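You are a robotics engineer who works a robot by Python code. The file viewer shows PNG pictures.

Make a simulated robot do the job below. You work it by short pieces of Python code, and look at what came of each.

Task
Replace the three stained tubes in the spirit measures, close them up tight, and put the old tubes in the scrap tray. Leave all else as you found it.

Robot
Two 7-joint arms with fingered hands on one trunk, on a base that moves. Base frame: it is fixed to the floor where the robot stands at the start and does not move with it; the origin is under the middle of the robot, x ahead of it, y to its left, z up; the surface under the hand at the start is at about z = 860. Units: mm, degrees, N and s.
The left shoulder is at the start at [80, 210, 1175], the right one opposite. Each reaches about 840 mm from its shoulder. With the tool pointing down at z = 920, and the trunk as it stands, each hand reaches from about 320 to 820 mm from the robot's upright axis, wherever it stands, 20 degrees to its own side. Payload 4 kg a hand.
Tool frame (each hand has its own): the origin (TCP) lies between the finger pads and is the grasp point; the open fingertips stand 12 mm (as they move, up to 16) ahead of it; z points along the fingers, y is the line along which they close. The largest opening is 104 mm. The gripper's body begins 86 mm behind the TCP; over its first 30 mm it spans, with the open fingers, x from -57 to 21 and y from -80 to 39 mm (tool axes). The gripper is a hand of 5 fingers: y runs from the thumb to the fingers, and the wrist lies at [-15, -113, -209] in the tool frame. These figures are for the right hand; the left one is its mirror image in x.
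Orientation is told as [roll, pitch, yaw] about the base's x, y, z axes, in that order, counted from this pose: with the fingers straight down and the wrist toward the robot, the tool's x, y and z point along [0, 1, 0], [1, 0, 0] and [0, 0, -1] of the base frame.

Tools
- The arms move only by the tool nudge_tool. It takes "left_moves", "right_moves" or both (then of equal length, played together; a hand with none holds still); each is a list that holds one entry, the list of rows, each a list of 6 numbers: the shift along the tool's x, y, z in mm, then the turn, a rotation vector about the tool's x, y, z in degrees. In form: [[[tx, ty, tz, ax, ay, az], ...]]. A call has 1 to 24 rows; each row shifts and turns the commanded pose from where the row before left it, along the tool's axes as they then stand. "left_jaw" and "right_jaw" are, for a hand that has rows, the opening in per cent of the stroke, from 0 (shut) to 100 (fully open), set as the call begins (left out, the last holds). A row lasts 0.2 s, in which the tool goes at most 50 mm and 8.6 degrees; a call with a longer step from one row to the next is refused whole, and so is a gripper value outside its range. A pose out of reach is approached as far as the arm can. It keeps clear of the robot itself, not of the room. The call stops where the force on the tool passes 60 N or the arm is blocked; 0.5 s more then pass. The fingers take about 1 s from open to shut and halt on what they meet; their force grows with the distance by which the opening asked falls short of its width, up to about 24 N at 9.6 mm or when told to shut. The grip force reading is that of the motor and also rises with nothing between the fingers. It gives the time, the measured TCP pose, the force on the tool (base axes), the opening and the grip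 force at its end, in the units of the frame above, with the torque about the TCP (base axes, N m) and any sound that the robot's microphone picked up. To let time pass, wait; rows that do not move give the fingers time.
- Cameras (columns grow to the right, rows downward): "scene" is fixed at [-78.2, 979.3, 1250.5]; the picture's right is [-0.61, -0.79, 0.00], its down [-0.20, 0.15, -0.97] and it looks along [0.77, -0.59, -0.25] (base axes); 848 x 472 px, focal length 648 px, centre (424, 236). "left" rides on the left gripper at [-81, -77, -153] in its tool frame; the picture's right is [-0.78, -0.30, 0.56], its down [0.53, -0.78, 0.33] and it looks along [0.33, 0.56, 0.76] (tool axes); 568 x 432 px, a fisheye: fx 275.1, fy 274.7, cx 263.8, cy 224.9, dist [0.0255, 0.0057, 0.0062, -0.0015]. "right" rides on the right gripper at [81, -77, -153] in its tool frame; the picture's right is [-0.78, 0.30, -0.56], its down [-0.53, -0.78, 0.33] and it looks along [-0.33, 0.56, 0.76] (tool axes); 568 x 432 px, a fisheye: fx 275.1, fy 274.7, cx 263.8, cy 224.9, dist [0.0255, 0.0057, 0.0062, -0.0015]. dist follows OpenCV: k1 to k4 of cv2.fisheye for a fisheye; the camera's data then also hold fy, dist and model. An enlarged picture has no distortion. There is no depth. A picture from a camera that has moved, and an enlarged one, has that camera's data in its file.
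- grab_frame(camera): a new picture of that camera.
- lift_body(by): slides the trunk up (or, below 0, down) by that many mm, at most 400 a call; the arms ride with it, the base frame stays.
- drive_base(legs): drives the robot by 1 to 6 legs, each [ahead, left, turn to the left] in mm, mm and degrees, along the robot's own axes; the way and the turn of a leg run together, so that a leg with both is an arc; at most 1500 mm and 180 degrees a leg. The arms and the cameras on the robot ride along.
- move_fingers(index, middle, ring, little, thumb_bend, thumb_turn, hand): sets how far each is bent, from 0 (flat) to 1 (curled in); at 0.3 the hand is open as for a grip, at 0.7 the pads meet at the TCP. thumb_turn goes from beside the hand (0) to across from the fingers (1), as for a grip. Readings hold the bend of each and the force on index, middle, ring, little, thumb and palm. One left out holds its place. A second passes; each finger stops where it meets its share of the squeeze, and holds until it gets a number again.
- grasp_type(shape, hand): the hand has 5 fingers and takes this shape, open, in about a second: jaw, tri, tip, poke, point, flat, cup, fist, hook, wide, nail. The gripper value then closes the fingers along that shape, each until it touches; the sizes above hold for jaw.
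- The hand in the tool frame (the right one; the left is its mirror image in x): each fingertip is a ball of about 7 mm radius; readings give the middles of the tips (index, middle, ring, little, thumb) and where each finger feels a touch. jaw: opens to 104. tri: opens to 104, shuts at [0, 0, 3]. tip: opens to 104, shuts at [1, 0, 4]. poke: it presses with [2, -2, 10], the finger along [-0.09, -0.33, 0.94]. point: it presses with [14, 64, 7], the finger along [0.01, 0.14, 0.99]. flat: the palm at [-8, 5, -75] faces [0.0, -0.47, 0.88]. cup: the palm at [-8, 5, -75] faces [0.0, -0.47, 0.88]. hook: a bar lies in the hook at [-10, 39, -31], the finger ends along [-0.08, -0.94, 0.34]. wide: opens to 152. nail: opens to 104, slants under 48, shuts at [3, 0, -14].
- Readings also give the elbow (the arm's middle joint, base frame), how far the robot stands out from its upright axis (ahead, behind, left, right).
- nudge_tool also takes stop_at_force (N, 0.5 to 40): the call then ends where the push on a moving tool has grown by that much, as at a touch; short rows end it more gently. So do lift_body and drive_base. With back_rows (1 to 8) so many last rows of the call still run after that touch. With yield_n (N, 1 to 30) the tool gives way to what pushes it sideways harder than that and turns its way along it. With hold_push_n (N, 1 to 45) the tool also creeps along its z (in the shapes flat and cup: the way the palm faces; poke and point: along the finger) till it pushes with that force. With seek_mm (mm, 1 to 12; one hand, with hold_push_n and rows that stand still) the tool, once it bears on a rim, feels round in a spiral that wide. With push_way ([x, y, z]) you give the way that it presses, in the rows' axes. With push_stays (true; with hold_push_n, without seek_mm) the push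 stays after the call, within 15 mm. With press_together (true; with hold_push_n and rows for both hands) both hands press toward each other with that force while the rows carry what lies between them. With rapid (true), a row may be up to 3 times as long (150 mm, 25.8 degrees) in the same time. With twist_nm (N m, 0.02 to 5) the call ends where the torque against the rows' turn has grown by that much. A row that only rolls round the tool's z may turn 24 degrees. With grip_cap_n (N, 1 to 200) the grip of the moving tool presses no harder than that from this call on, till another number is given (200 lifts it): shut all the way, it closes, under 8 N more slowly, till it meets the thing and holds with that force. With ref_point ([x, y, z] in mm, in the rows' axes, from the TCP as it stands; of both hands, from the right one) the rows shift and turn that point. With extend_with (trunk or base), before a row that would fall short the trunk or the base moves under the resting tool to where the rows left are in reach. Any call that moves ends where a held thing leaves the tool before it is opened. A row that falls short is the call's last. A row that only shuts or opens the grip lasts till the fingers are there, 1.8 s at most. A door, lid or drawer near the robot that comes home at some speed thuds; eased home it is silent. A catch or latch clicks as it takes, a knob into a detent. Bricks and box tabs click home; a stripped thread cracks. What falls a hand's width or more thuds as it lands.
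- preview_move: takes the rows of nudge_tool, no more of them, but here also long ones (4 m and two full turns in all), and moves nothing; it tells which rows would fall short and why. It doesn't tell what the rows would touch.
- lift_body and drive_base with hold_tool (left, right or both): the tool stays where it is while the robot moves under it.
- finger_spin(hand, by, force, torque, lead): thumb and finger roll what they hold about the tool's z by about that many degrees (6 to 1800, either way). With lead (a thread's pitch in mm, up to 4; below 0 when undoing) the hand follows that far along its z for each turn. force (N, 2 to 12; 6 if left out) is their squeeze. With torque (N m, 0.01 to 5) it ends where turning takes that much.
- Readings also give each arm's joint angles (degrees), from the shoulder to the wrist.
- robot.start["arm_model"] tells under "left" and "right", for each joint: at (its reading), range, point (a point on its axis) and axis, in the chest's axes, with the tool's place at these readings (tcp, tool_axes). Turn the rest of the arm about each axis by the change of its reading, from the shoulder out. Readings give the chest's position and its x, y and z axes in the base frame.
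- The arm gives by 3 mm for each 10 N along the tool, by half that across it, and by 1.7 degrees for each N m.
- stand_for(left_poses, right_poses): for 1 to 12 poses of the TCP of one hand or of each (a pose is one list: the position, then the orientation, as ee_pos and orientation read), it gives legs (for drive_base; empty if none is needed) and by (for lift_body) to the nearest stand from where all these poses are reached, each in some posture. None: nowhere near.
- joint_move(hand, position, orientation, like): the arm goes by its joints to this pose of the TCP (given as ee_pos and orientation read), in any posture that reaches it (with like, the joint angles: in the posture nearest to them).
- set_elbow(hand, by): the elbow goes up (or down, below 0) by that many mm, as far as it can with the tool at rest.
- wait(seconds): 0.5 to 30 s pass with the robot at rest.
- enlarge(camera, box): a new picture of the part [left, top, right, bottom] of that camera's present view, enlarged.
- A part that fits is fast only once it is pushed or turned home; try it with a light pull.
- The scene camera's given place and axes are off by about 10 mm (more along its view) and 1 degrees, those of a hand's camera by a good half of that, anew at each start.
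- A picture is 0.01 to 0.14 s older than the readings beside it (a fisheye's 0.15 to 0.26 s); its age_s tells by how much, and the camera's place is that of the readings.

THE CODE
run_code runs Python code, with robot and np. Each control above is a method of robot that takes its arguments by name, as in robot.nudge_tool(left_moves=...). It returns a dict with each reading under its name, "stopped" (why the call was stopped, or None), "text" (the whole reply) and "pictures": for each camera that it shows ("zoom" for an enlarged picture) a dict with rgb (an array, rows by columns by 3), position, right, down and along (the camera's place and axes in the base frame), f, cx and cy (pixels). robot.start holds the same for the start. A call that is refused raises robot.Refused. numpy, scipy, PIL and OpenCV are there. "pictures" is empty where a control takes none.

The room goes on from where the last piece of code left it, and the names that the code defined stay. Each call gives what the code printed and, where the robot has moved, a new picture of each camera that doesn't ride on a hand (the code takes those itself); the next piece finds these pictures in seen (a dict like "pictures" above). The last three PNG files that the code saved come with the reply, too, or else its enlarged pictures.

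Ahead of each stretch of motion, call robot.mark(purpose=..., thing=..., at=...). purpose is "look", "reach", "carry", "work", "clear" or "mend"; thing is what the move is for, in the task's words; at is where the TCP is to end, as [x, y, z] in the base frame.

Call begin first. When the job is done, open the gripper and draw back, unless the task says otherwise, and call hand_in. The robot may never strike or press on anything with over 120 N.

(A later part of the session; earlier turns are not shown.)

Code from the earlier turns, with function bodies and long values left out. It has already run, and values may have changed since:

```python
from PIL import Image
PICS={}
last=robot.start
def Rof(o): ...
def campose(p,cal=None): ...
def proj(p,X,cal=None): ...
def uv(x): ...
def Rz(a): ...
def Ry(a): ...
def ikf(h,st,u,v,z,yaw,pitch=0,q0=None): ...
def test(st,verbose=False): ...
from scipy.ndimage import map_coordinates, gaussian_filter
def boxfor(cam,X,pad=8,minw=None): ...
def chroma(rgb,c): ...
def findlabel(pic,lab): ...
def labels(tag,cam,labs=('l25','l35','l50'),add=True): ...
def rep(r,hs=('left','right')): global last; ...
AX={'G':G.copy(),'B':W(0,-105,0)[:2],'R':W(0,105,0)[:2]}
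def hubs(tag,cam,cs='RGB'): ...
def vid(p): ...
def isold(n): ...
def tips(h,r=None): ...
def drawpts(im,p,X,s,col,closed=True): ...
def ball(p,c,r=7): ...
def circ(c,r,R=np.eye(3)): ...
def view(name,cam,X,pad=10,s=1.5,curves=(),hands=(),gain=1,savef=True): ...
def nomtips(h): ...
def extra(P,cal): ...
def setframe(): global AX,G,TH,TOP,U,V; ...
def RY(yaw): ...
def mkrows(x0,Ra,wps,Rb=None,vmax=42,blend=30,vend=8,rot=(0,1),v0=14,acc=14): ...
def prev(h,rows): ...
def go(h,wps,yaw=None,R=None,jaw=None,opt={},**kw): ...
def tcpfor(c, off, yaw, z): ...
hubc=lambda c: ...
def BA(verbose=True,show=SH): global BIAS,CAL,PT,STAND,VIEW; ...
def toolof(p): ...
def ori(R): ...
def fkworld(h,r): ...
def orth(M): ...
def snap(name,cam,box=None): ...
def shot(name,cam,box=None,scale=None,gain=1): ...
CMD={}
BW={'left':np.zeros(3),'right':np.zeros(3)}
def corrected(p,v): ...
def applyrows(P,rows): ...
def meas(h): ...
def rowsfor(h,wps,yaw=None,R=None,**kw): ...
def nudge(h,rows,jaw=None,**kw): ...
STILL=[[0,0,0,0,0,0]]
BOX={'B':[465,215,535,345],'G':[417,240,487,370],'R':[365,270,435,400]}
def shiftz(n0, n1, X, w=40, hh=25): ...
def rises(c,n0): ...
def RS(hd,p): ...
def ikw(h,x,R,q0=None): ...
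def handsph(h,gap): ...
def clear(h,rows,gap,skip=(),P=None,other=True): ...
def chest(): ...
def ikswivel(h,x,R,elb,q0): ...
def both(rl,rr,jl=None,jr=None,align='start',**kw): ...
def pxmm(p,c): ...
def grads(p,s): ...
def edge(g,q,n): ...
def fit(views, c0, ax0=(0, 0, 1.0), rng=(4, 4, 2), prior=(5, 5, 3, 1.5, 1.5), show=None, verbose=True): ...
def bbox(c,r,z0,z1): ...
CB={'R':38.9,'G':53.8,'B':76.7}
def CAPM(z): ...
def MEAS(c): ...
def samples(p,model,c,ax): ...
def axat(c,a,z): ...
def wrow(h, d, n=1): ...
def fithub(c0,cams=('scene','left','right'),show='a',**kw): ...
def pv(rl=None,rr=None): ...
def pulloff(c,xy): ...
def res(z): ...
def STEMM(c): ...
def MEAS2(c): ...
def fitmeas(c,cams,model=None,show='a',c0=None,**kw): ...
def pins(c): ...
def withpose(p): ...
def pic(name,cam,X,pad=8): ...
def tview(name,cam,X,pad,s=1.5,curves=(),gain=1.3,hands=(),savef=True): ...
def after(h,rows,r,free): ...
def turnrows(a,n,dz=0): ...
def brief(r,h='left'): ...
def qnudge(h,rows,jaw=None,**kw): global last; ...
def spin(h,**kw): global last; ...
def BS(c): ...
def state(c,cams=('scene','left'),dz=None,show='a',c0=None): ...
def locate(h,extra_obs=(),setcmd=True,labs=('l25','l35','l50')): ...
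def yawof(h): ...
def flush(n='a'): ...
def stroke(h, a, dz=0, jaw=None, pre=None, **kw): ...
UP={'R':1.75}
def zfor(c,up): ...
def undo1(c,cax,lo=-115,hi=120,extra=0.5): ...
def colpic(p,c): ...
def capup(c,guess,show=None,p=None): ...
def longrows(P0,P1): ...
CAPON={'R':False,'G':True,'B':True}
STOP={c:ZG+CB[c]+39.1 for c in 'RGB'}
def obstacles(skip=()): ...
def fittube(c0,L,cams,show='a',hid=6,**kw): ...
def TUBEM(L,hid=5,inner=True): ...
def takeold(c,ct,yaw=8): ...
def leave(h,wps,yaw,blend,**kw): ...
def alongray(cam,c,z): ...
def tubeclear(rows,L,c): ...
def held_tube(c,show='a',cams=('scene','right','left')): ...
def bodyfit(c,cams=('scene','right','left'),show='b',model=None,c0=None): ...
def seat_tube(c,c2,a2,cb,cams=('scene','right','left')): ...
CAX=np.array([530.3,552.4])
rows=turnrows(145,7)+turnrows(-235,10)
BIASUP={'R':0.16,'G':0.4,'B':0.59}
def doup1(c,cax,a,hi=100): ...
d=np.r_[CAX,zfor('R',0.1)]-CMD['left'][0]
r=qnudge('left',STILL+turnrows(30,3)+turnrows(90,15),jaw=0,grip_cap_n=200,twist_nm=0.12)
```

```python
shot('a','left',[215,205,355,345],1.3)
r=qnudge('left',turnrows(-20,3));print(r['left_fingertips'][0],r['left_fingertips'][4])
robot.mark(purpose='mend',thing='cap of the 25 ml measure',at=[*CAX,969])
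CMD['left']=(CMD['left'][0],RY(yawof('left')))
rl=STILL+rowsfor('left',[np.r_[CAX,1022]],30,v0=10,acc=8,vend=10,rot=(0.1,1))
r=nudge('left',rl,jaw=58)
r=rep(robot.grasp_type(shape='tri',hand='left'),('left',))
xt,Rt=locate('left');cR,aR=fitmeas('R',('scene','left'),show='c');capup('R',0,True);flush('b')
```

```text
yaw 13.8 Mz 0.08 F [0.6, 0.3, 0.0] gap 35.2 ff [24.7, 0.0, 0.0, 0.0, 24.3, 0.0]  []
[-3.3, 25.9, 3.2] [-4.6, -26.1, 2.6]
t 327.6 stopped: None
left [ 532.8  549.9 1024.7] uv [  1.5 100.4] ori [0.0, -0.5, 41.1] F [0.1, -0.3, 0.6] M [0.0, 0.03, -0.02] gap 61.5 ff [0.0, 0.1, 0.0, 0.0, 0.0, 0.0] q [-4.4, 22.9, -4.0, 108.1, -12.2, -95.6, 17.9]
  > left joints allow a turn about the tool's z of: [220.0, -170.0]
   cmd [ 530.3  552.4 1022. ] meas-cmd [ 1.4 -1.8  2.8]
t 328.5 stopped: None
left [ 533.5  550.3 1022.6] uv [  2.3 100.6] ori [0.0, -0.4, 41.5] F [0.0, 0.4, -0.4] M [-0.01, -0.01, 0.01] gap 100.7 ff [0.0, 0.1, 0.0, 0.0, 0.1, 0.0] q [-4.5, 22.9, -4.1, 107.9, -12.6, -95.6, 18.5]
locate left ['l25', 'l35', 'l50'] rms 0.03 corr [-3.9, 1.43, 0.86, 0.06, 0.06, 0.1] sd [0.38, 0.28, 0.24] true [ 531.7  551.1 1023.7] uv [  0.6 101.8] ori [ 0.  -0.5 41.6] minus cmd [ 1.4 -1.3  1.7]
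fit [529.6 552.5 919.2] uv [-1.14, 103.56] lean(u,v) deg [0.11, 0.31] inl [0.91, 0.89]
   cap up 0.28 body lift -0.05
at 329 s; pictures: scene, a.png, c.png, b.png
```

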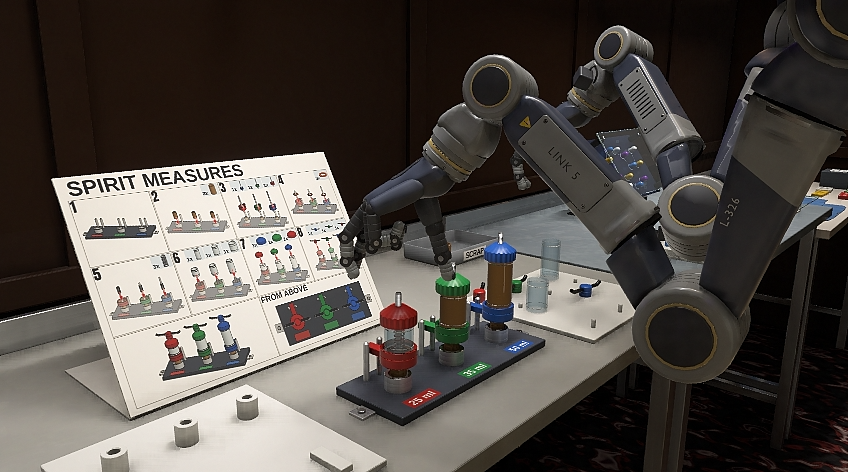

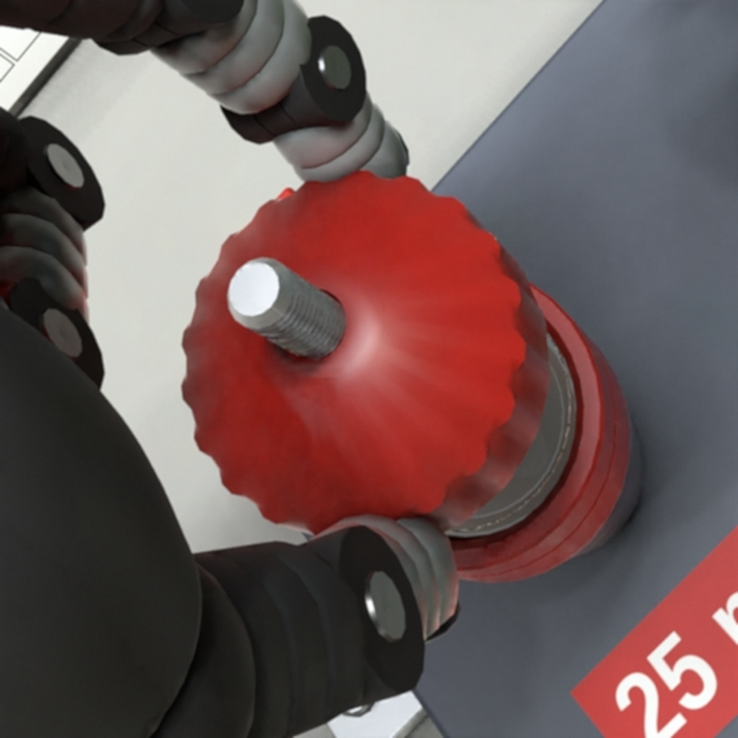

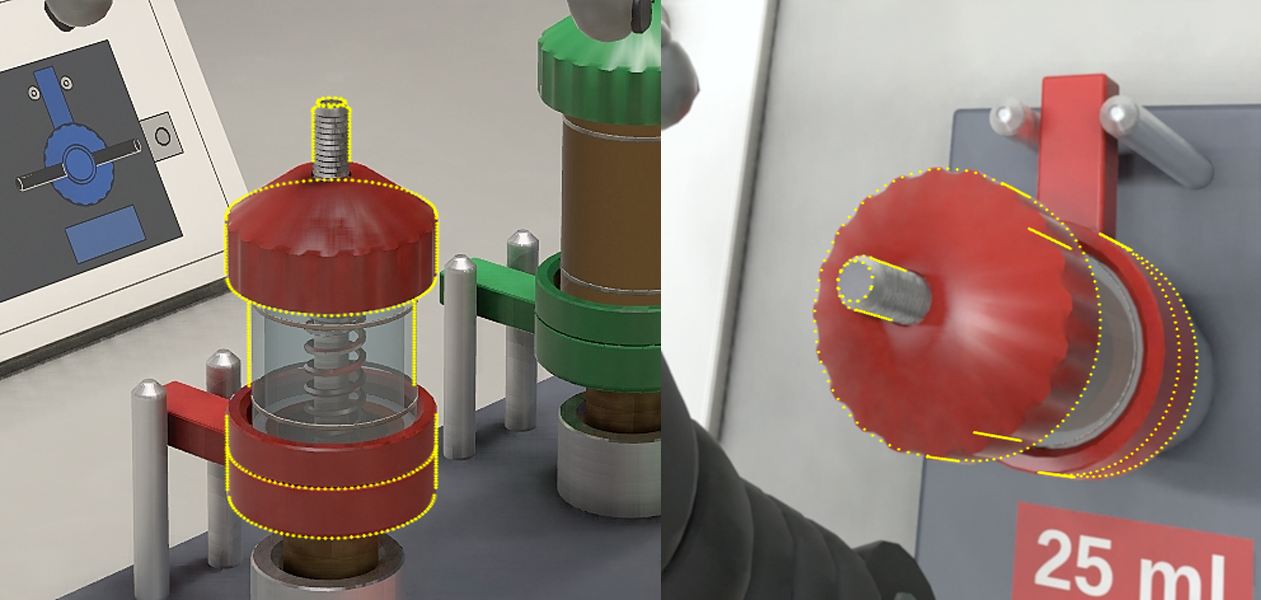

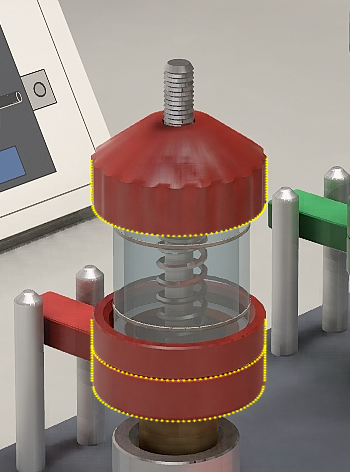

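```python
def flute(p,c,cb,ab,up=0,n=None):
    o=campose(p)[0];a0=np.arctan2(*(o-cb)[[1,0]]);t=np.linspace(-1.0,1.0,400)+a0;out=[]
    for dz in(12.6,13.2,13.8):
        X=cb+ab*(CB[c]+up+dz)+22.0*np.c_[np.cos(t),np.sin(t),0*t];q=proj(p,X)
        out.append(map_coordinates(p['rgb'].astype(float).sum(2),[q[:,1],q[:,0]],order=1))
    s=np.mean(out,0);s=s-gaussian_filter(s,40);w=np.hanning(len(s))
    ns=np.arange(14,30,.5);amp=[abs((s*w*np.exp(-1j*k*t)).sum()) for k in ns];n=n or ns[np.argmax(amp)]
    return n,round(float(np.degrees(-np.angle((s*w*np.exp(-1j*n*t)).sum()))/n),1)
print('start',flute(PICS['capR0'],'R',np.array([530,552.9,919.1]),np.array([.007,0,1])),'now',flute(snap('capR1','scene',[375,285,425,340]),'R',cR,aR))
robot.mark(purpose='work',thing='cap of the 25 ml measure',at=[*CAX,969])
T=tcpfor(axat(cR,aR,965),(0,-1.2),30,968.6)
r=go('left',[T+[0,0,30],T],30,jaw=60,blend=15,v0=8,acc=7,vmax=18,vend=6)
r=qnudge('left',STILL*2,jaw=0)
def tighten(goal=0.42,step=6,nmax=14):
    for k in range(nmax):
        r=qnudge('left',turnrows(step,2),twist_nm=0.25);ft=np.array(r['left_fingertips'])[[0,1,4]];print('      tips x',ft[:,0],'y',ft[:,1])
        if r['left_moment'][2]>=goal or abs(ft[0,0]+9)>9 or abs(ft[2,0])>9 or r['stopped']:break
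tighten();shot('a','scene',[375,285,425,385],1.5);shot('b','left',[215,205,355,345],1.3);
```

```text
start (np.float64(20.5), 1.5) now (np.float64(21.5), -7.6)
t 330.7 stopped: None
left [531.7 554.3 968.6] uv [  1.3 104.9] ori [0.0, 0.1, 41.5] F [0.7, -0.1, 0.0] M [0.0, 0.02, 0.0] gap 63.0 ff [0.0, 0.0, 0.1, 0.0, 0.1, 0.1] q [-3.7, 16.0, -3.6, 103.8, -12.2, -85.0, 19.6]
  > left joints allow a turn about the tool's z of: [210.0, -170.0]
   cmd [530.5 553.6 968.6] meas-cmd [-0.6  1.6  0.4]
   yaw 41.5 Mz -0.03 F [-0.3, -1.4, 0.0] gap 36.2 ff [9.7, 9.8, 0.0, 0.0, 20.1, 0.0]  []
   yaw 35.4 Mz 0.04 F [1.5, 0.0, 1.0] gap 33.2 ff [11.6, 11.9, 0.0, 0.0, 22.7, 0.1]  []
      tips x [-9.9  7.9  0.9] y [ 24.7  23.6 -28.4]
   yaw 29.3 Mz 0.03 F [0.0, 0.8, 0.0] gap 33.0 ff [11.7, 11.8, 0.0, 0.0, 22.8, 0.1]  []
      tips x [-9.9  7.9  0.9] y [ 24.7  23.6 -28.4]
   yaw 23.6 Mz 0.07 F [1.1, 0.8, 0.1] gap 33.1 ff [11.9, 11.8, 0.0, 0.1, 22.7, 0.1]  []
      tips x [-9.9  7.9 -0.5] y [ 24.7  23.6 -28.1]
   yaw 17.3 Mz 0.02 F [1.4, 0.6, -0.1] gap 33.0 ff [11.5, 12.1, 0.0, 0.0, 22.8, 0.1]  []
      tips x [-9.9  7.9 -0.5] y [ 24.7  23.6 -28.1]
   yaw 11.3 Mz 0.06 F [1.0, 0.9, -0.2] gap 32.9 ff [11.6, 12.1, 0.0, 0.1, 22.7, 0.1]  []
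      tips x [-9.9  7.9 -0.5] y [ 24.7  23.6 -28.1]
   yaw 5.4 Mz 0.18 F [0.4, 1.9, 0.2] gap 33.1 ff [11.5, 12.0, 0.1, 0.0, 23.1, 0.0]  []
      tips x [-8.4  8.4 -2.9] y [ 24.1  23.3 -28.5]
   yaw 0.0 Mz 0.31 F [3.3, 3.0, -0.6] gap 33.2 ff [12.6, 13.6, 0.0, 0.0, 23.2, 0.0]  []
      tips x [-8.2  8.6 -3.7] y [ 24.9  23.1 -27.5]
   yaw -5.8 Mz 0.45 F [1.8, 3.1, 0.0] gap 33.1 ff [11.5, 16.6, 0.0, 0.0, 25.0, 0.0]  []
      tips x [-8.7  9.6 -2.3] y [ 24.   23.1 -28. ]
at 339 s; pictures: scene, a.png, b.png
```

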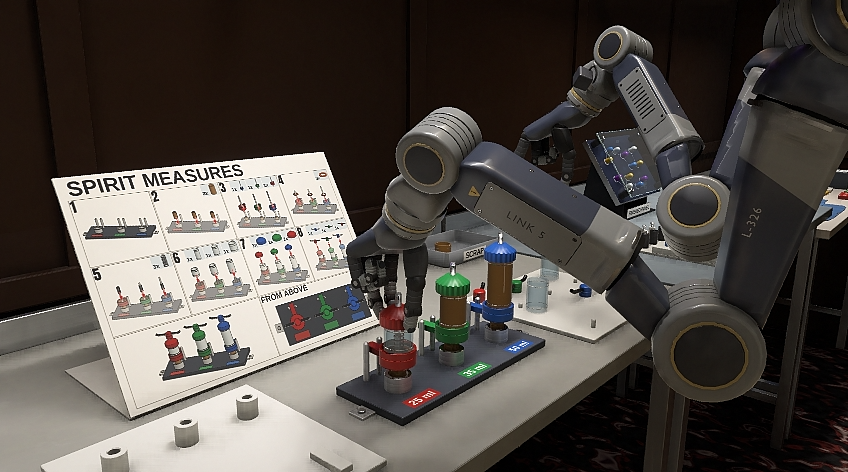

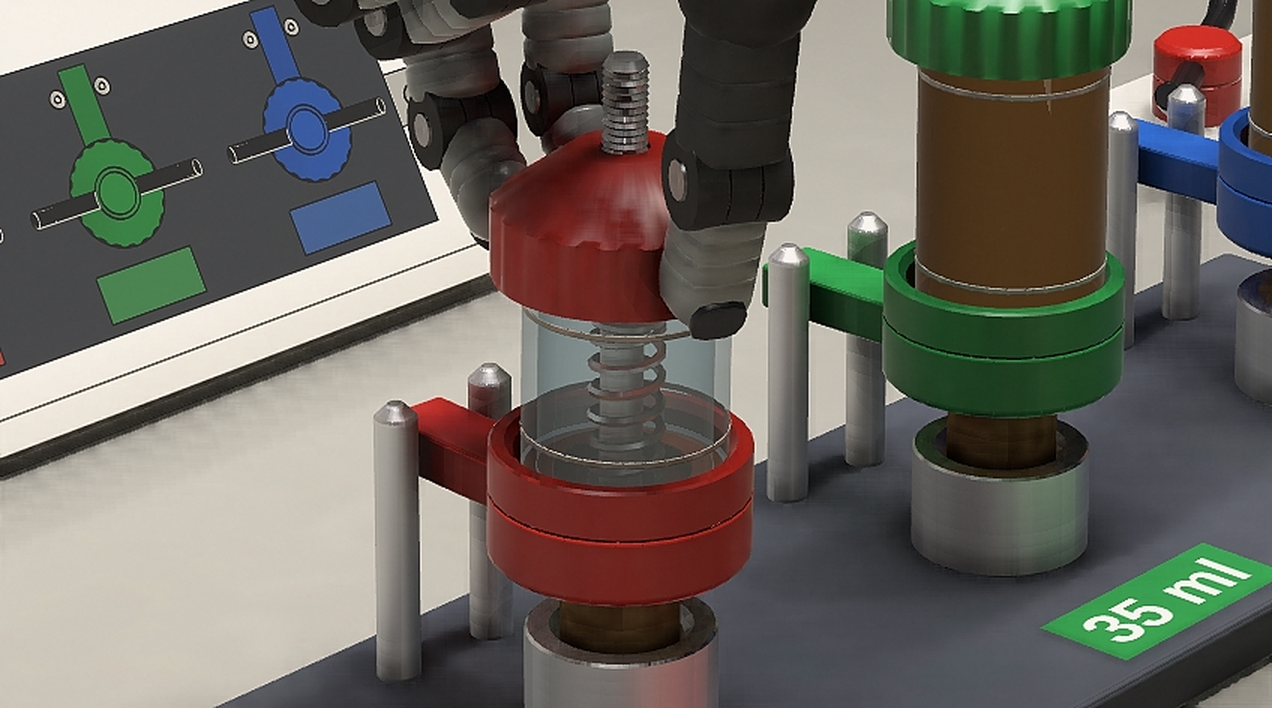

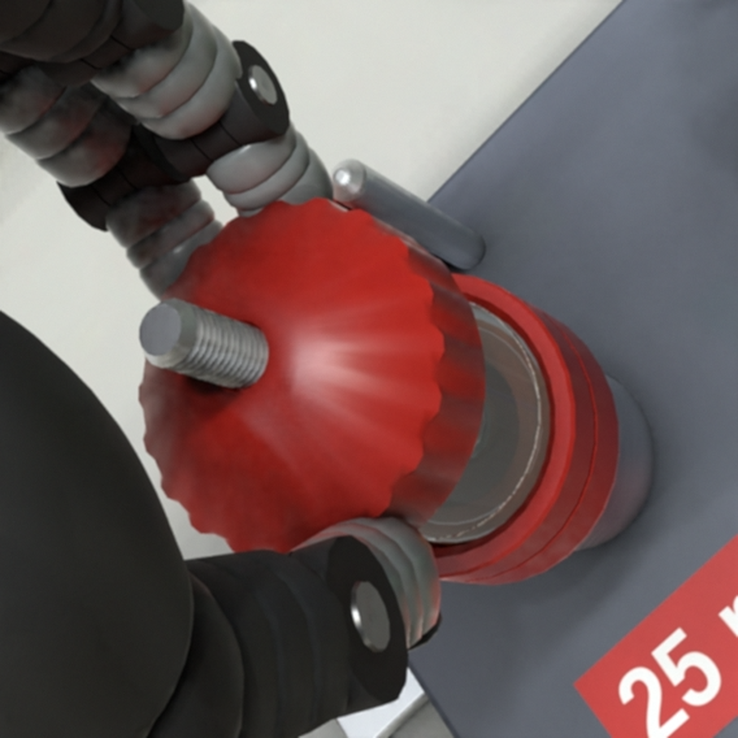

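```python
r=qnudge('left',turnrows(-21,4),twist_nm=0.6)
for k in range(4):
    r=qnudge('left',turnrows(-4,2));ft=np.array(r['left_fingertips'])[[0,1,4]];print('      tips x',ft[:,0])
    if r['left_moment'][2]<=-0.13:break
shot('b','left',[215,205,355,345],1.3);
```

```text
yaw 14.1 Mz -0.18 F [1.2, -1.2, -1.0] gap 32.2 ff [12.7, 13.4, 0.1, 0.1, 21.9, 0.0]  []
   yaw 17.8 Mz -0.28 F [2.0, -2.4, -1.2] gap 32.0 ff [15.4, 11.8, 0.1, 0.0, 21.6, 0.0]  []
      tips x [-9.6  7.5  3.2]
at 341 s; pictures: scene, b.png
```

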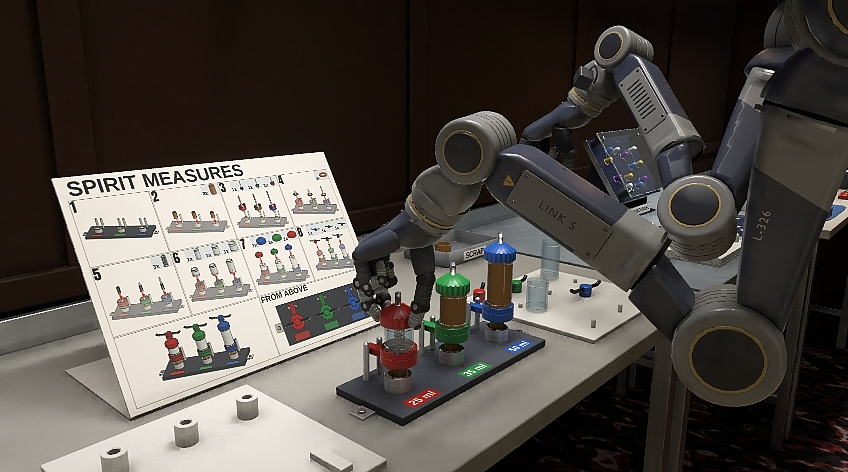

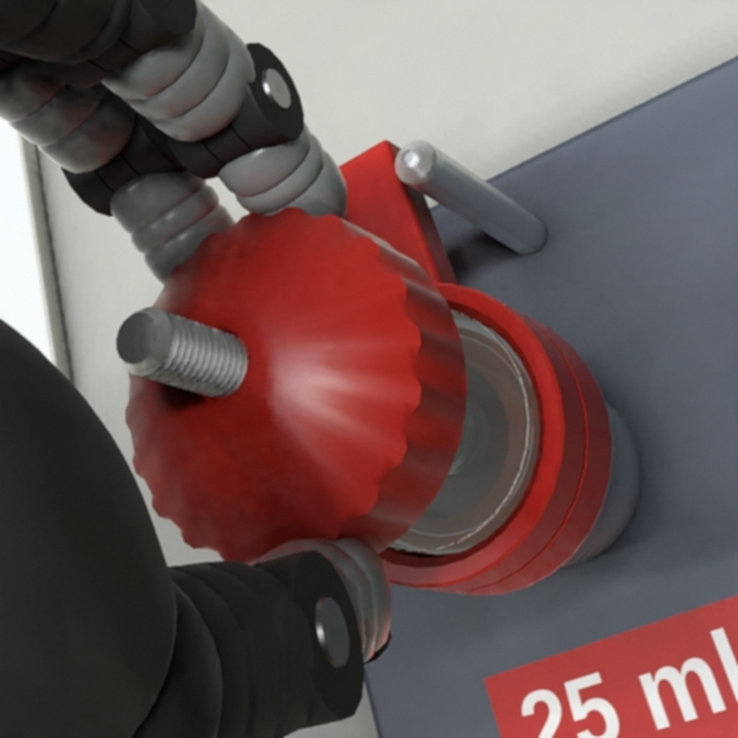

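```python
r=qnudge('left',turnrows(21,5),twist_nm=0.85)
if r['left_moment'][2]<0.42:tighten(0.42,3,5)
r=qnudge('left',turnrows(-11,2))
CAPON['R']=True
x=CMD['left'][0];H=np.r_[AX['G'],STOP['G']+28]
rl=STILL+rowsfor('left',[np.r_[x[:2],1045],H],-20,blend=30,v0=12,vmax=30,vend=7,rot=(.3,1))+STILL*2
clear('left',rl,60);pv(rl)
robot.mark(purpose='reach',thing='cap of the 35 ml measure',at=[*AX['G'],zfor('G',0)])
r=nudge('left',rl,jaw=60)
xt,Rt=locate('left');cR,aR=fitmeas('R',('scene','left'),show='c');capup('R',0)
cG,aG=fitmeas('G',('scene','left'),show='a')
print('start',flute(PICS['capR0'],'R',np.array([530,552.9,919.1]),np.array([.007,0,1]),n=20),'before',flute(PICS['capR1'],'R',np.array([529.6,552.5,919.2]),np.array([0,0.005,1]),n=20),'now',flute(snap('capR2','scene',[375,285,425,340]),'R',cR,aR,n=20))
snap('capG0','scene',[427,258,477,313])
Image.fromarray(np.hstack([PICS[n]['rgb'][:,200:650] for n in('capR0','capR1','capR2')])).save('b.png')
```

```text
yaw -2.2 Mz 0.19 F [0.5, 1.6, 0.4] gap 32.8 ff [12.6, 16.0, 0.1, 0.0, 23.7, 0.0]  []
   yaw -5.1 Mz 0.28 F [-0.5, 2.8, 0.4] gap 32.5 ff [11.3, 19.1, 0.0, 0.0, 25.5, 0.1]  []
      tips x [-7.5 10.4 -2.8] y [ 24.4  22.6 -28.3]
   yaw -7.6 Mz 0.52 F [0.7, 4.6, 0.9] gap 32.7 ff [11.5, 23.0, 0.1, 0.0, 25.2, 0.0]  []
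      tips x [-8.3 10.4 -3.1] y [ 24.9  23.1 -28.4]
   yaw 2.7 Mz 0.31 F [2.2, 1.6, -0.3] gap 31.7 ff [10.0, 19.0, 0.1, 0.1, 20.5, 0.1]  []
clear {'Rpin': 32, 'R': 5, 'Rstem': 23, 'G': 37, 'Gstem': 30}
   preview: every row is in reach
t 348.4 stopped: None
left [ 551.4  451.5 1039.4] uv [-0.1  0.2] ori [-0.2, 0.5, -8.5] F [0.3, -0.8, -0.4] M [-0.04, -0.03, 0.0] gap 61.5 ff [0.0, 0.0, 0.0, 0.0, 0.0, 0.1] q [-2.9, 26.7, -7.0, 107.3, 18.1, -99.2, -16.6]
  > left joints allow a turn about the tool's z of: [180.0, -100.0]
   cmd [ 551.5  451.3 1040.1] meas-cmd [-1.9  1.  -0.3]
locate left ['l25', 'l35', 'l50'] rms 0.02 corr [-2.41, 2.46, -0.08, -0.03, -0.02, -0.08] sd [0.41, 0.3, 0.2] true [ 551.1  453.  1040.1] uv [-0.   1.7] ori [-0.2  0.5 -8.5] minus cmd [-0.4  1.6  0. ]
fit [529.  554.  919.2] uv [-1.42, 105.21] lean(u,v) deg [0.37, -0.1] inl [0.8, 0.52]
   cap up 0.05 body lift -0.44
fit [551.9 450.1 919.1] uv [0.2, -1.22] lean(u,v) deg [0.3, 0.15] inl [0.84, 0.9]
start (20, -2.1) before (20, -0.9) now (20, -3.2)
at 348 s; pictures: scene, c.png, a.png, b.png
```

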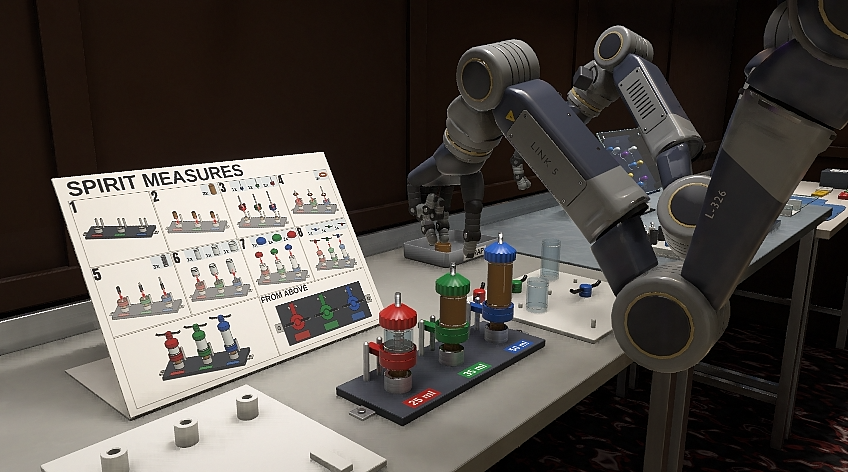

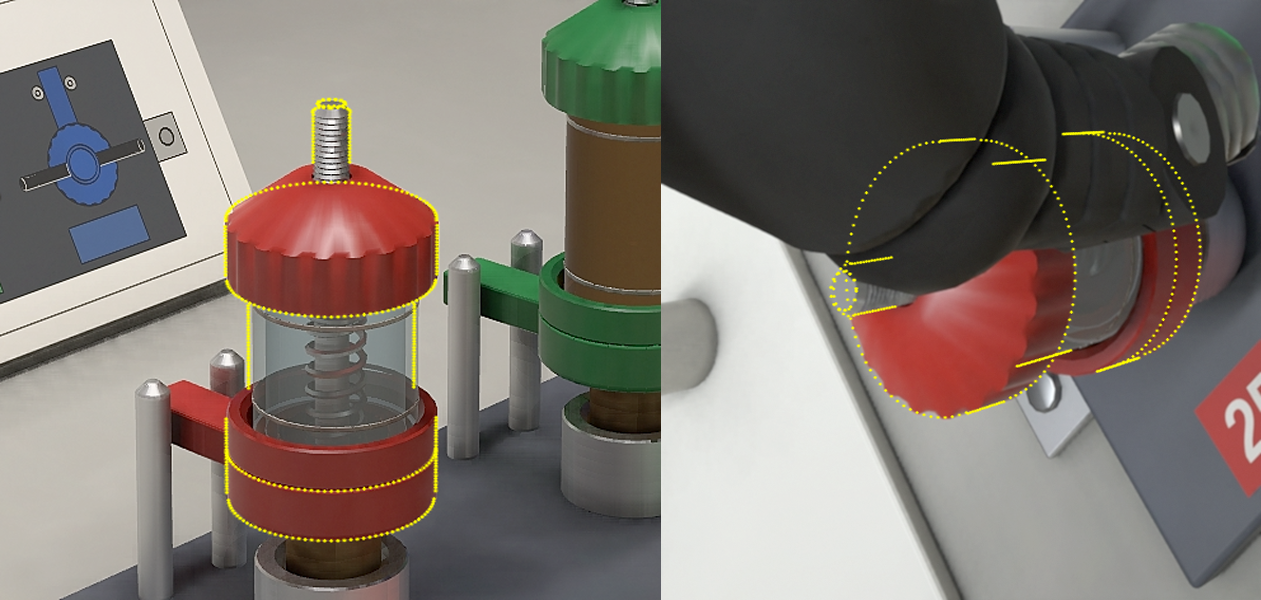

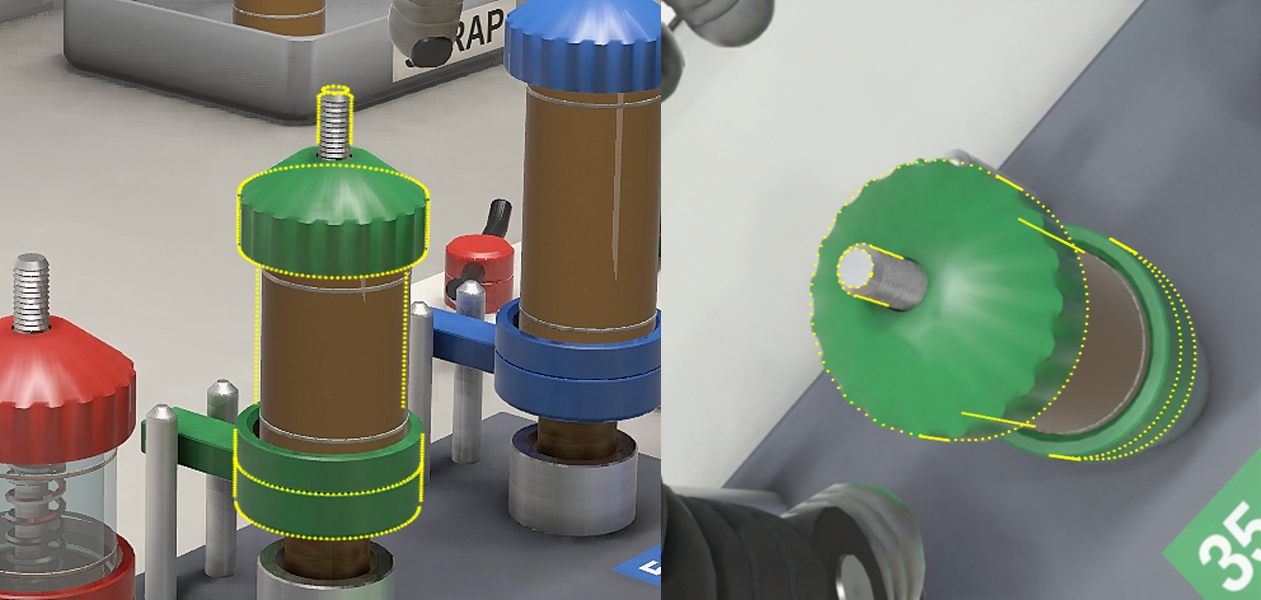

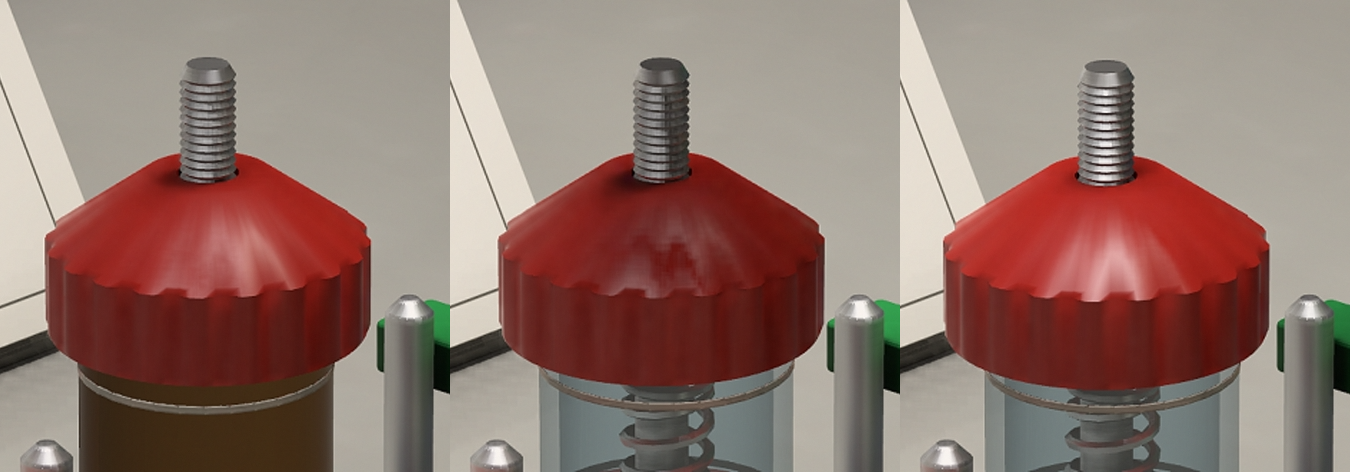

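```python
def spinrows(h,T,yaw):
    # go to T while rolling to yaw (fixture frame); also levels the tool
    x,R=CMD[h];a=(yaw-yawof(h));n=int(np.ceil(abs(a)/8));return rowsfor(h,[T],yaw,v0=5,acc=3,vmax=10,vend=4)
c='G';CAX=axat(cG,aG,980)[:2].copy();UP[c]=0
T=np.r_[CAX,zfor(c,0)+0.3]
# level the tool and centre it, then roll while sinking
r0=rowsfor('left',[np.r_[CAX,1028]],-26,v0=12,vend=12);P1=applyrows(CMD['left'],r0)
LO,HI=-122,103
rows=r0+turnrows(-(LO+26),5,1028-T[2]);clear('left',rows+turnrows(-(HI-LO),10),60)
pv(rows+turnrows(-(HI-LO),10)+[[0,0,-45,0,0,0]])
```

```text
clear {'R': 39, 'G': 4, 'Gstem': 22, 'B': 22, 'Bstem': 39, 'hand': 41}
   preview: every row is in reach
at 348 s; pictures: scene
```

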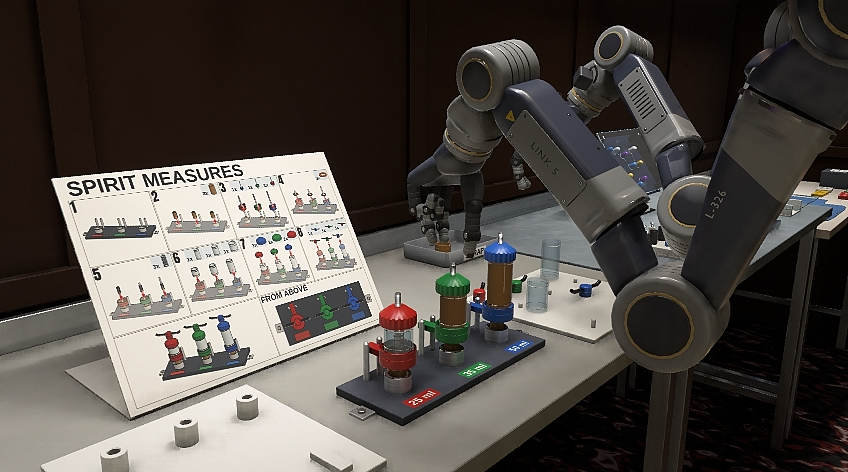

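```python
try:r=nudge('left',rows+STILL)
except robot.Refused as e:print('refused',e);raise
print('off axis',meas('left')[0][:2]-CAX)
robot.mark(purpose='work',thing='cap of the 35 ml measure',at=T.tolist())
r=qnudge('left',STILL*2,jaw=0,grip_cap_n=200);print(np.array(r['left_fingertips'])[[0,1,4]])
for k in range(7):
    r=qnudge('left',turnrows(-6,2),twist_nm=0.4);print('      tips x',np.array(r['left_fingertips'])[[0,1,4],0])
    if r['stopped'] or (k>1 and pm<-0.2 and r['left_moment'][2]>-0.1):break
    pm=r['left_moment'][2]
shot('a','scene',[420,255,485,370],1.5);
```

```text
refused row 3 steps farther than a row can; nothing moved
Traceback (most recent call last):
  File "code93", line 2, in <module>
    try:r=nudge('left',rows+STILL)
          ~~~~~^^^^^^^^^^^^^^^^^^^
  File "code29", line 50, in nudge
    r=rep(robot.nudge_tool(**a,**kw),(h,));after(h,rows,r,not any(k in kw for k in('hold_push_n','yield_n')));return r
          ~~~~~~~~~~~~~~~~^^^^^^^^^^
Refused: row 3 steps farther than a row can; nothing moved
at 348 s; pictures: scene
```

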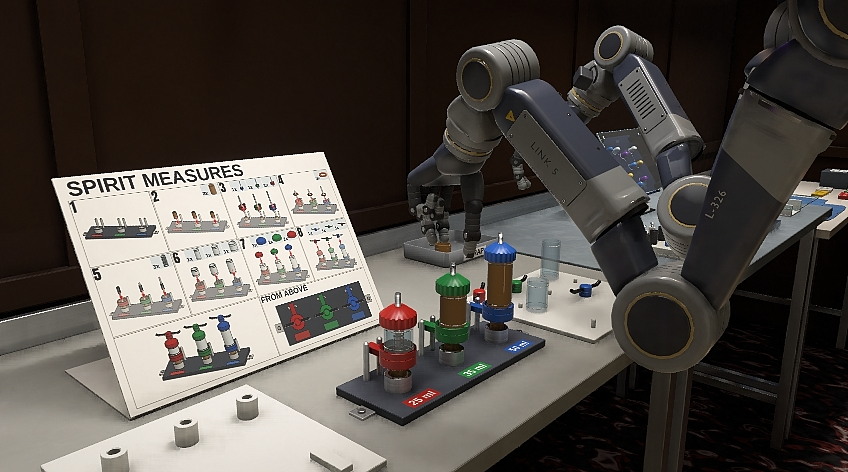

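```python
rows=rowsfor('left',[np.r_[CAX,1028],T],LO,blend=6,v0=5,acc=2,vmax=8,vend=4)
r=nudge('left',rows+STILL)
print('off axis',meas('left')[0][:2]-CAX)
robot.mark(purpose='work',thing='cap of the 35 ml measure',at=T.tolist())
r=qnudge('left',STILL*2,jaw=0,grip_cap_n=200);print(np.array(r['left_fingertips'])[[0,1,4]])
pm=0
for k in range(7):
    r=qnudge('left',turnrows(-6,2),twist_nm=0.4);print('      tips x',np.array(r['left_fingertips'])[[0,1,4],0])
    if r['stopped'] or (k>1 and pm<-0.2 and r['left_moment'][2]>-0.1):break
    pm=r['left_moment'][2]
shot('a','scene',[420,255,485,370],1.5);
```

```text
t 351.9 stopped: None
left [552.1 447.7 981.7] uv [-0.1 -3.6] ori [0.2, 0.3, -110.7] F [-0.2, 0.1, 0.0] M [0.01, 0.0, -0.01] gap 61.5 ff [0.0, 0.0, 0.1, 0.0, 0.0, 0.0] q [11.8, 53.7, -40.7, 58.2, 69.1, -114.0, -103.1]
  > left joints allow a turn about the tool's z of: [80.0, -190.0]
   cmd [552.2 450.3 983.6] meas-cmd [-1.7 -1.3 -1.5]
off axis [-1.7 -1.3]
   yaw -110.6 Mz -0.02 F [0.3, 0.3, -0.2] gap 34.3 ff [10.4, 10.4, 0.0, 0.0, 21.0, 0.1]  []
[[ -9.3  23.    3.5]
 [  9.6  23.7   2.7]
 [  0.2 -28.2   3.1]]
   yaw -104.5 Mz -0.09 F [0.3, -0.6, -0.6] gap 33.0 ff [10.0, 12.0, 0.0, 0.0, 21.3, 0.1]  []
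      tips x [-9.3 10.2  2.3]
   yaw -99.0 Mz -0.23 F [-2.0, -1.1, 1.0] gap 32.6 ff [11.1, 13.1, 0.0, 0.0, 20.4, 0.0]  []
      tips x [-9.8  9.2  3.8]
   yaw -93.3 Mz -0.28 F [-0.8, -2.1, 0.2] gap 32.6 ff [11.9, 12.8, 0.0, 0.0, 20.7, 0.0]  []
      tips x [-9.8  8.3  2.3]
   yaw -86.8 Mz -0.14 F [0.2, -1.3, 0.4] gap 32.9 ff [12.8, 11.3, 0.0, 0.1, 20.8, 0.0]  []
      tips x [-9.7  8.9 -4.8]
   yaw -80.8 Mz -0.04 F [-1.5, -0.4, 0.4] gap 32.9 ff [11.6, 11.2, 0.0, 0.1, 21.9, 0.0]  []
      tips x [-9.7 10.6 -3.8]
   yaw -74.7 Mz 0.0 F [-0.1, 0.5, 0.6] gap 33.1 ff [11.1, 12.8, 0.1, 0.0, 23.3, 0.0]  []
      tips x [-9.7 10.2 -2.5]
   yaw -68.6 Mz -0.04 F [-1.0, 0.2, 1.0] gap 33.1 ff [11.1, 13.8, 0.1, 0.0, 23.7, 0.0]  []
      tips x [-9.7  7.7  1.4]
at 360 s; pictures: scene, a.png
```

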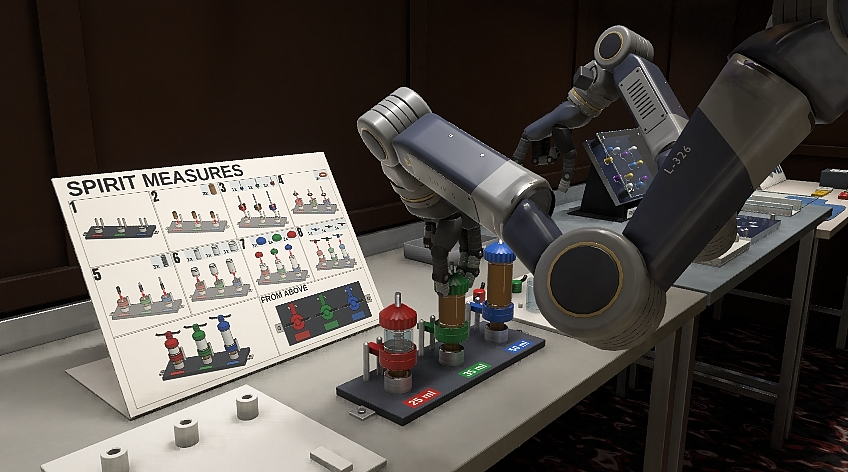

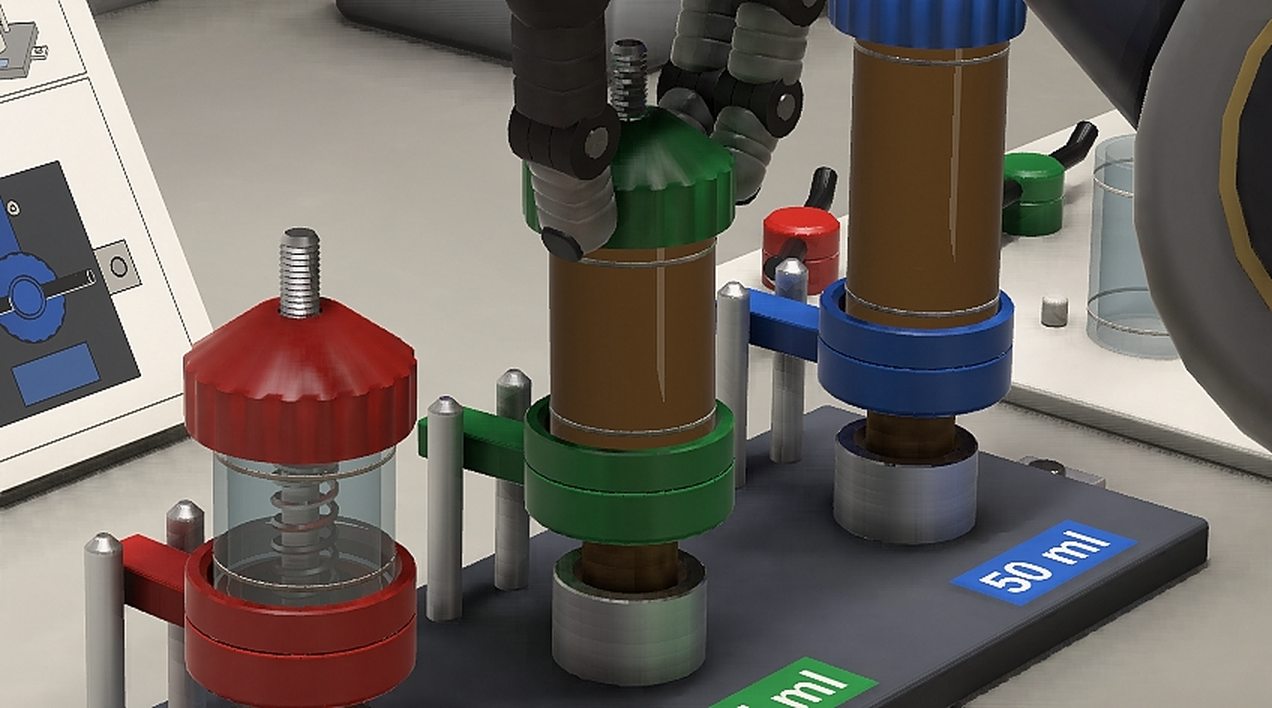

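```python
def undo1(c,cax,lo,hi,extra=0.2):
    z=zfor(c,UP[c]);d=np.r_[cax,z]-CMD['left'][0]
    stroke('left',lo-yawof('left'),d[2],jaw=52,pre=wrow('left',[d[0],d[1],0]))
    a=hi-yawof('left');exp=UP[c]+a/360*1.25
    r=stroke('left',a,a/360*1.25+extra,jaw=0,grip_cap_n=14)
    up,lift=capup(c,exp,True);up-=BIASUP[c];print('   expected',round(exp,2),'seen',round(up,2),'t',r['time'],'elbow',uv(np.array(r['left_elbow'])),r['left_elbow'][2])
    UP[c]=exp;return up,exp
a=HI-yawof('left');r=stroke('left',a,0.7,pre=[[0,0,0,0,0,0]][:0] or turnrows(0,1),grip_cap_n=14)
UP[c]=(HI-LO-8)/360*1.25;capup(c,UP[c],True)
for k in range(4):
    up,exp=undo1(c,CAX,LO,HI)
    if abs(up-exp)>0.9 or last['stopped']:break
flush()
```

```text
yaw 114.8 Mz -0.02 F [0.1, 1.1, 0.5] gap 35.0 ff [5.7, 7.4, 0.0, 0.1, 12.9, 0.0]  []
   cap up -0.09 body lift 0.47
   yaw -21.2 Mz -0.01 F [-0.5, -0.2, -0.5] gap 54.0 ff [0.0, 0.0, 0.1, 0.0, 0.0, 0.0]  []
   yaw 154.5 Mz -0.04 F [0.1, -0.5, 0.1] gap 36.5 ff [5.6, 4.9, 0.0, 0.0, 9.5, 0.0]  []
   cap up 1.5 body lift 0.73
   expected 1.53 seen 1.1 t 370.3 elbow [-125.8   44.8] 1373.0
   yaw -15.8 Mz 0.0 F [0.1, 0.4, 1.4] gap 53.8 ff [0.0, 0.0, 0.0, 0.0, 0.0, 0.1]  []
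   yaw 156.3 Mz -0.03 F [-0.9, -1.0, 0.4] gap 36.4 ff [7.6, 6.9, 0.0, 0.1, 12.6, 0.0]  []
   cap up 1.91 body lift 0.56
   expected 2.32 seen 1.51 t 377.4 elbow [-124.2   42.7] 1371.1
   yaw -13.5 Mz -0.02 F [-0.4, -0.3, 0.9] gap 53.9 ff [0.0, 0.0, 0.1, 0.1, 0.0, 0.0]  []
   yaw 158.2 Mz -0.03 F [-2.6, 0.3, 0.4] gap 35.8 ff [6.3, 8.2, 0.0, 0.1, 12.9, 0.0]  []
   cap up 2.93 body lift 0.97
   expected 3.1 seen 2.53 t 384.3 elbow [-124.5   45.2] 1367.8
   yaw -10.6 Mz 0.03 F [0.5, 0.7, 0.3] gap 54.5 ff [0.1, 0.0, 0.0, 0.0, 0.0, 0.0]  []
   yaw 159.1 Mz -0.01 F [-2.2, 0.0, 2.8] gap 35.3 ff [8.0, 4.3, 0.1, 0.0, 10.6, 0.0]  []
   cap up 1.37 body lift 1.93
   expected 3.88 seen 0.97 t 391.3 elbow [-126.    48.1] 1365.6
at 391 s; pictures: scene, a.png
```

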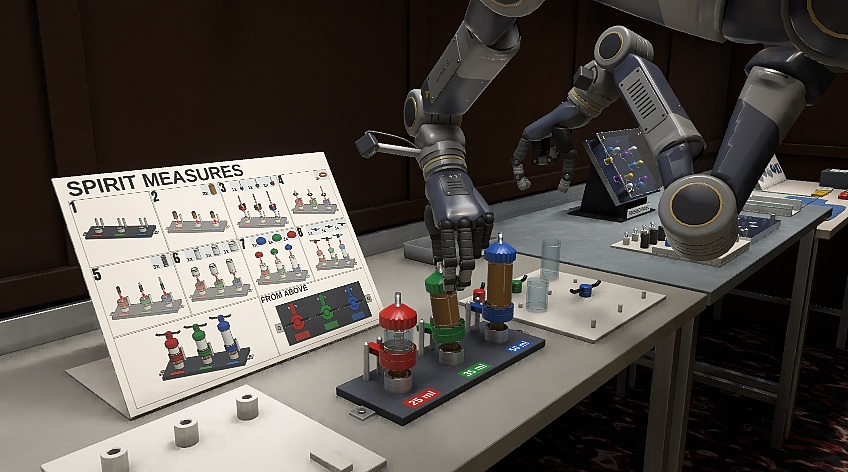

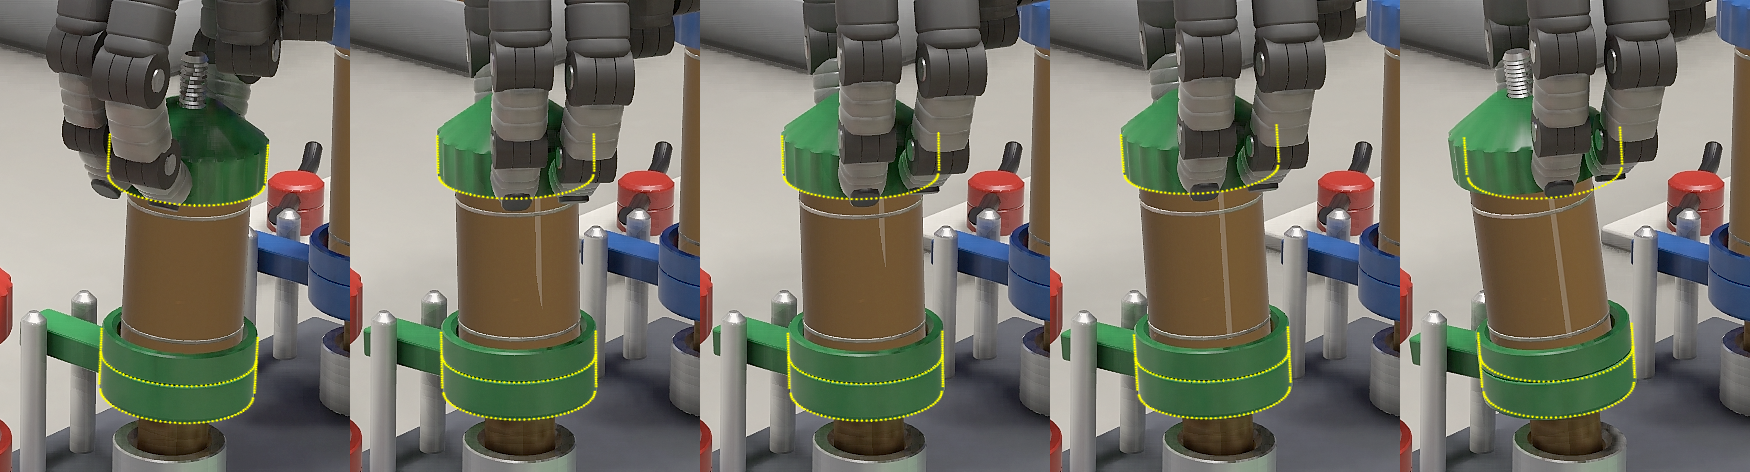

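```python
import inspect
print(last['text'])
print(meas('left'))
print(CMD['left'])
```

```text
time: 391.3
left_ee_pos: [558.1, 453.7, 989.2]
left_orientation: [1.3, -0.3, 159.1]
left_ft_force: [-2.2, 0.0, 2.8]
left_moment: [0.05, 0.13, -0.01]
left_finger_gap: 35.3
left_finger_force: 13.4
left_shape: tri
left_bend: [0.56, 0.6, 1.0, 1.0, 0.55, 1.0]
left_finger forces: [8.0, 4.3, 0.1, 0.0, 10.6, 0.0]
left_fingertips: [[-8.3, 26.4, 4.1], [9.4, 21.3, 3.1], [24.9, -4.4, -66.0], [37.7, -6.3, -71.9], [-1.0, -26.8, 2.9]]
left_touch: [[-8.2, 21.8, 3.9], [7.1, 16.8, 4.0], -, -, [-2.0, -21.9, 2.9]]
left_joint angles: [-11.3, 98.1, -146.1, 48.0, 136.3, -96.0, 173.1]
left_elbow: [418.4, 473.1, 1365.6]
left hand out of reach, approached as far as the arm can: row 9 (row 9: joint 3, 7 at its end (1 is at the shoulder); short by 1.0 mm and 18.0 degrees)
right_ee_pos: [660.1, 167.3, 1075.6]
right_orientation: [0.2, 0.4, 21.5]
right_ft_force: [-0.2, -0.3, 0.3]
right_moment: [-0.03, 0.02, 0.03]
right_finger_gap: 52.4
right_finger_force: 0.0
right_shape: tri
right_bend: [0.5, 0.5, 0.95, 0.96, 0.5, 1.0]
right_finger forces: [0.0, 0.0, 0.0, 0.0, 0.1, 0.0]
right_fingertips: [[9.1, 33.2, 3.8], [-9.4, 33.1, 4.0], [-25.1, -6.7, -55.2], [-35.4, -7.5, -62.5], [-0.6, -35.4, 3.4]]
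right_joint angles: [-46.8, 40.1, 59.9, 122.4, -26.6, -102.2, -28.3]
right_elbow: [363.8, 190.3, 1072.3]
left joints allow a turn about the tool's z of: [90.0, 0.0]
trunk travel left (down, up): [-681.0, 159.0]
robot x, y, heading: [160.8, 158.2, 26.5]
stands out: [616.0, 270.0, 286.0, 301.0]
chest position: [164.3, 159.3, 1306.7]
chest axes: [[0.8933, 0.4494, -0.0024], [-0.4494, 0.8933, 0.0], [0.0022, 0.001, 1.0]]
(array([556.5, 455. , 989.6]), array([[-0.4, -0.9, -0. ],
       [-0.9,  0.4, -0. ],
       [ 0. ,  0. , -1. ]]))
(array([552.2, 450.3, 987.4]), array([[-0.9, -0.4, -0. ],
       [-0.4,  0.9,  0. ],
       [ 0. ,  0. , -1. ]]))
at 391 s; pictures: none, as the robot has not moved
```

```python
print(BOX,BW,CAX,UP,BIASUP)
shot('g1','scene',BOX['G'],1)
```

```text
{'B': [465, 215, 535, 345], 'G': [417, 240, 487, 370], 'R': [365, 270, 435, 400]} {'left': array([-1.6,  1.3,  0.4]), 'right': array([-0.6,  0.5,  0.8])} [552.2 450.3] {'R': 0.24861111111111134, 'G': np.float64(3.8785075821719204)} {'R': 0.16, 'G': 0.4, 'B': 0.59}
at 391 s; pictures: g1.png
```

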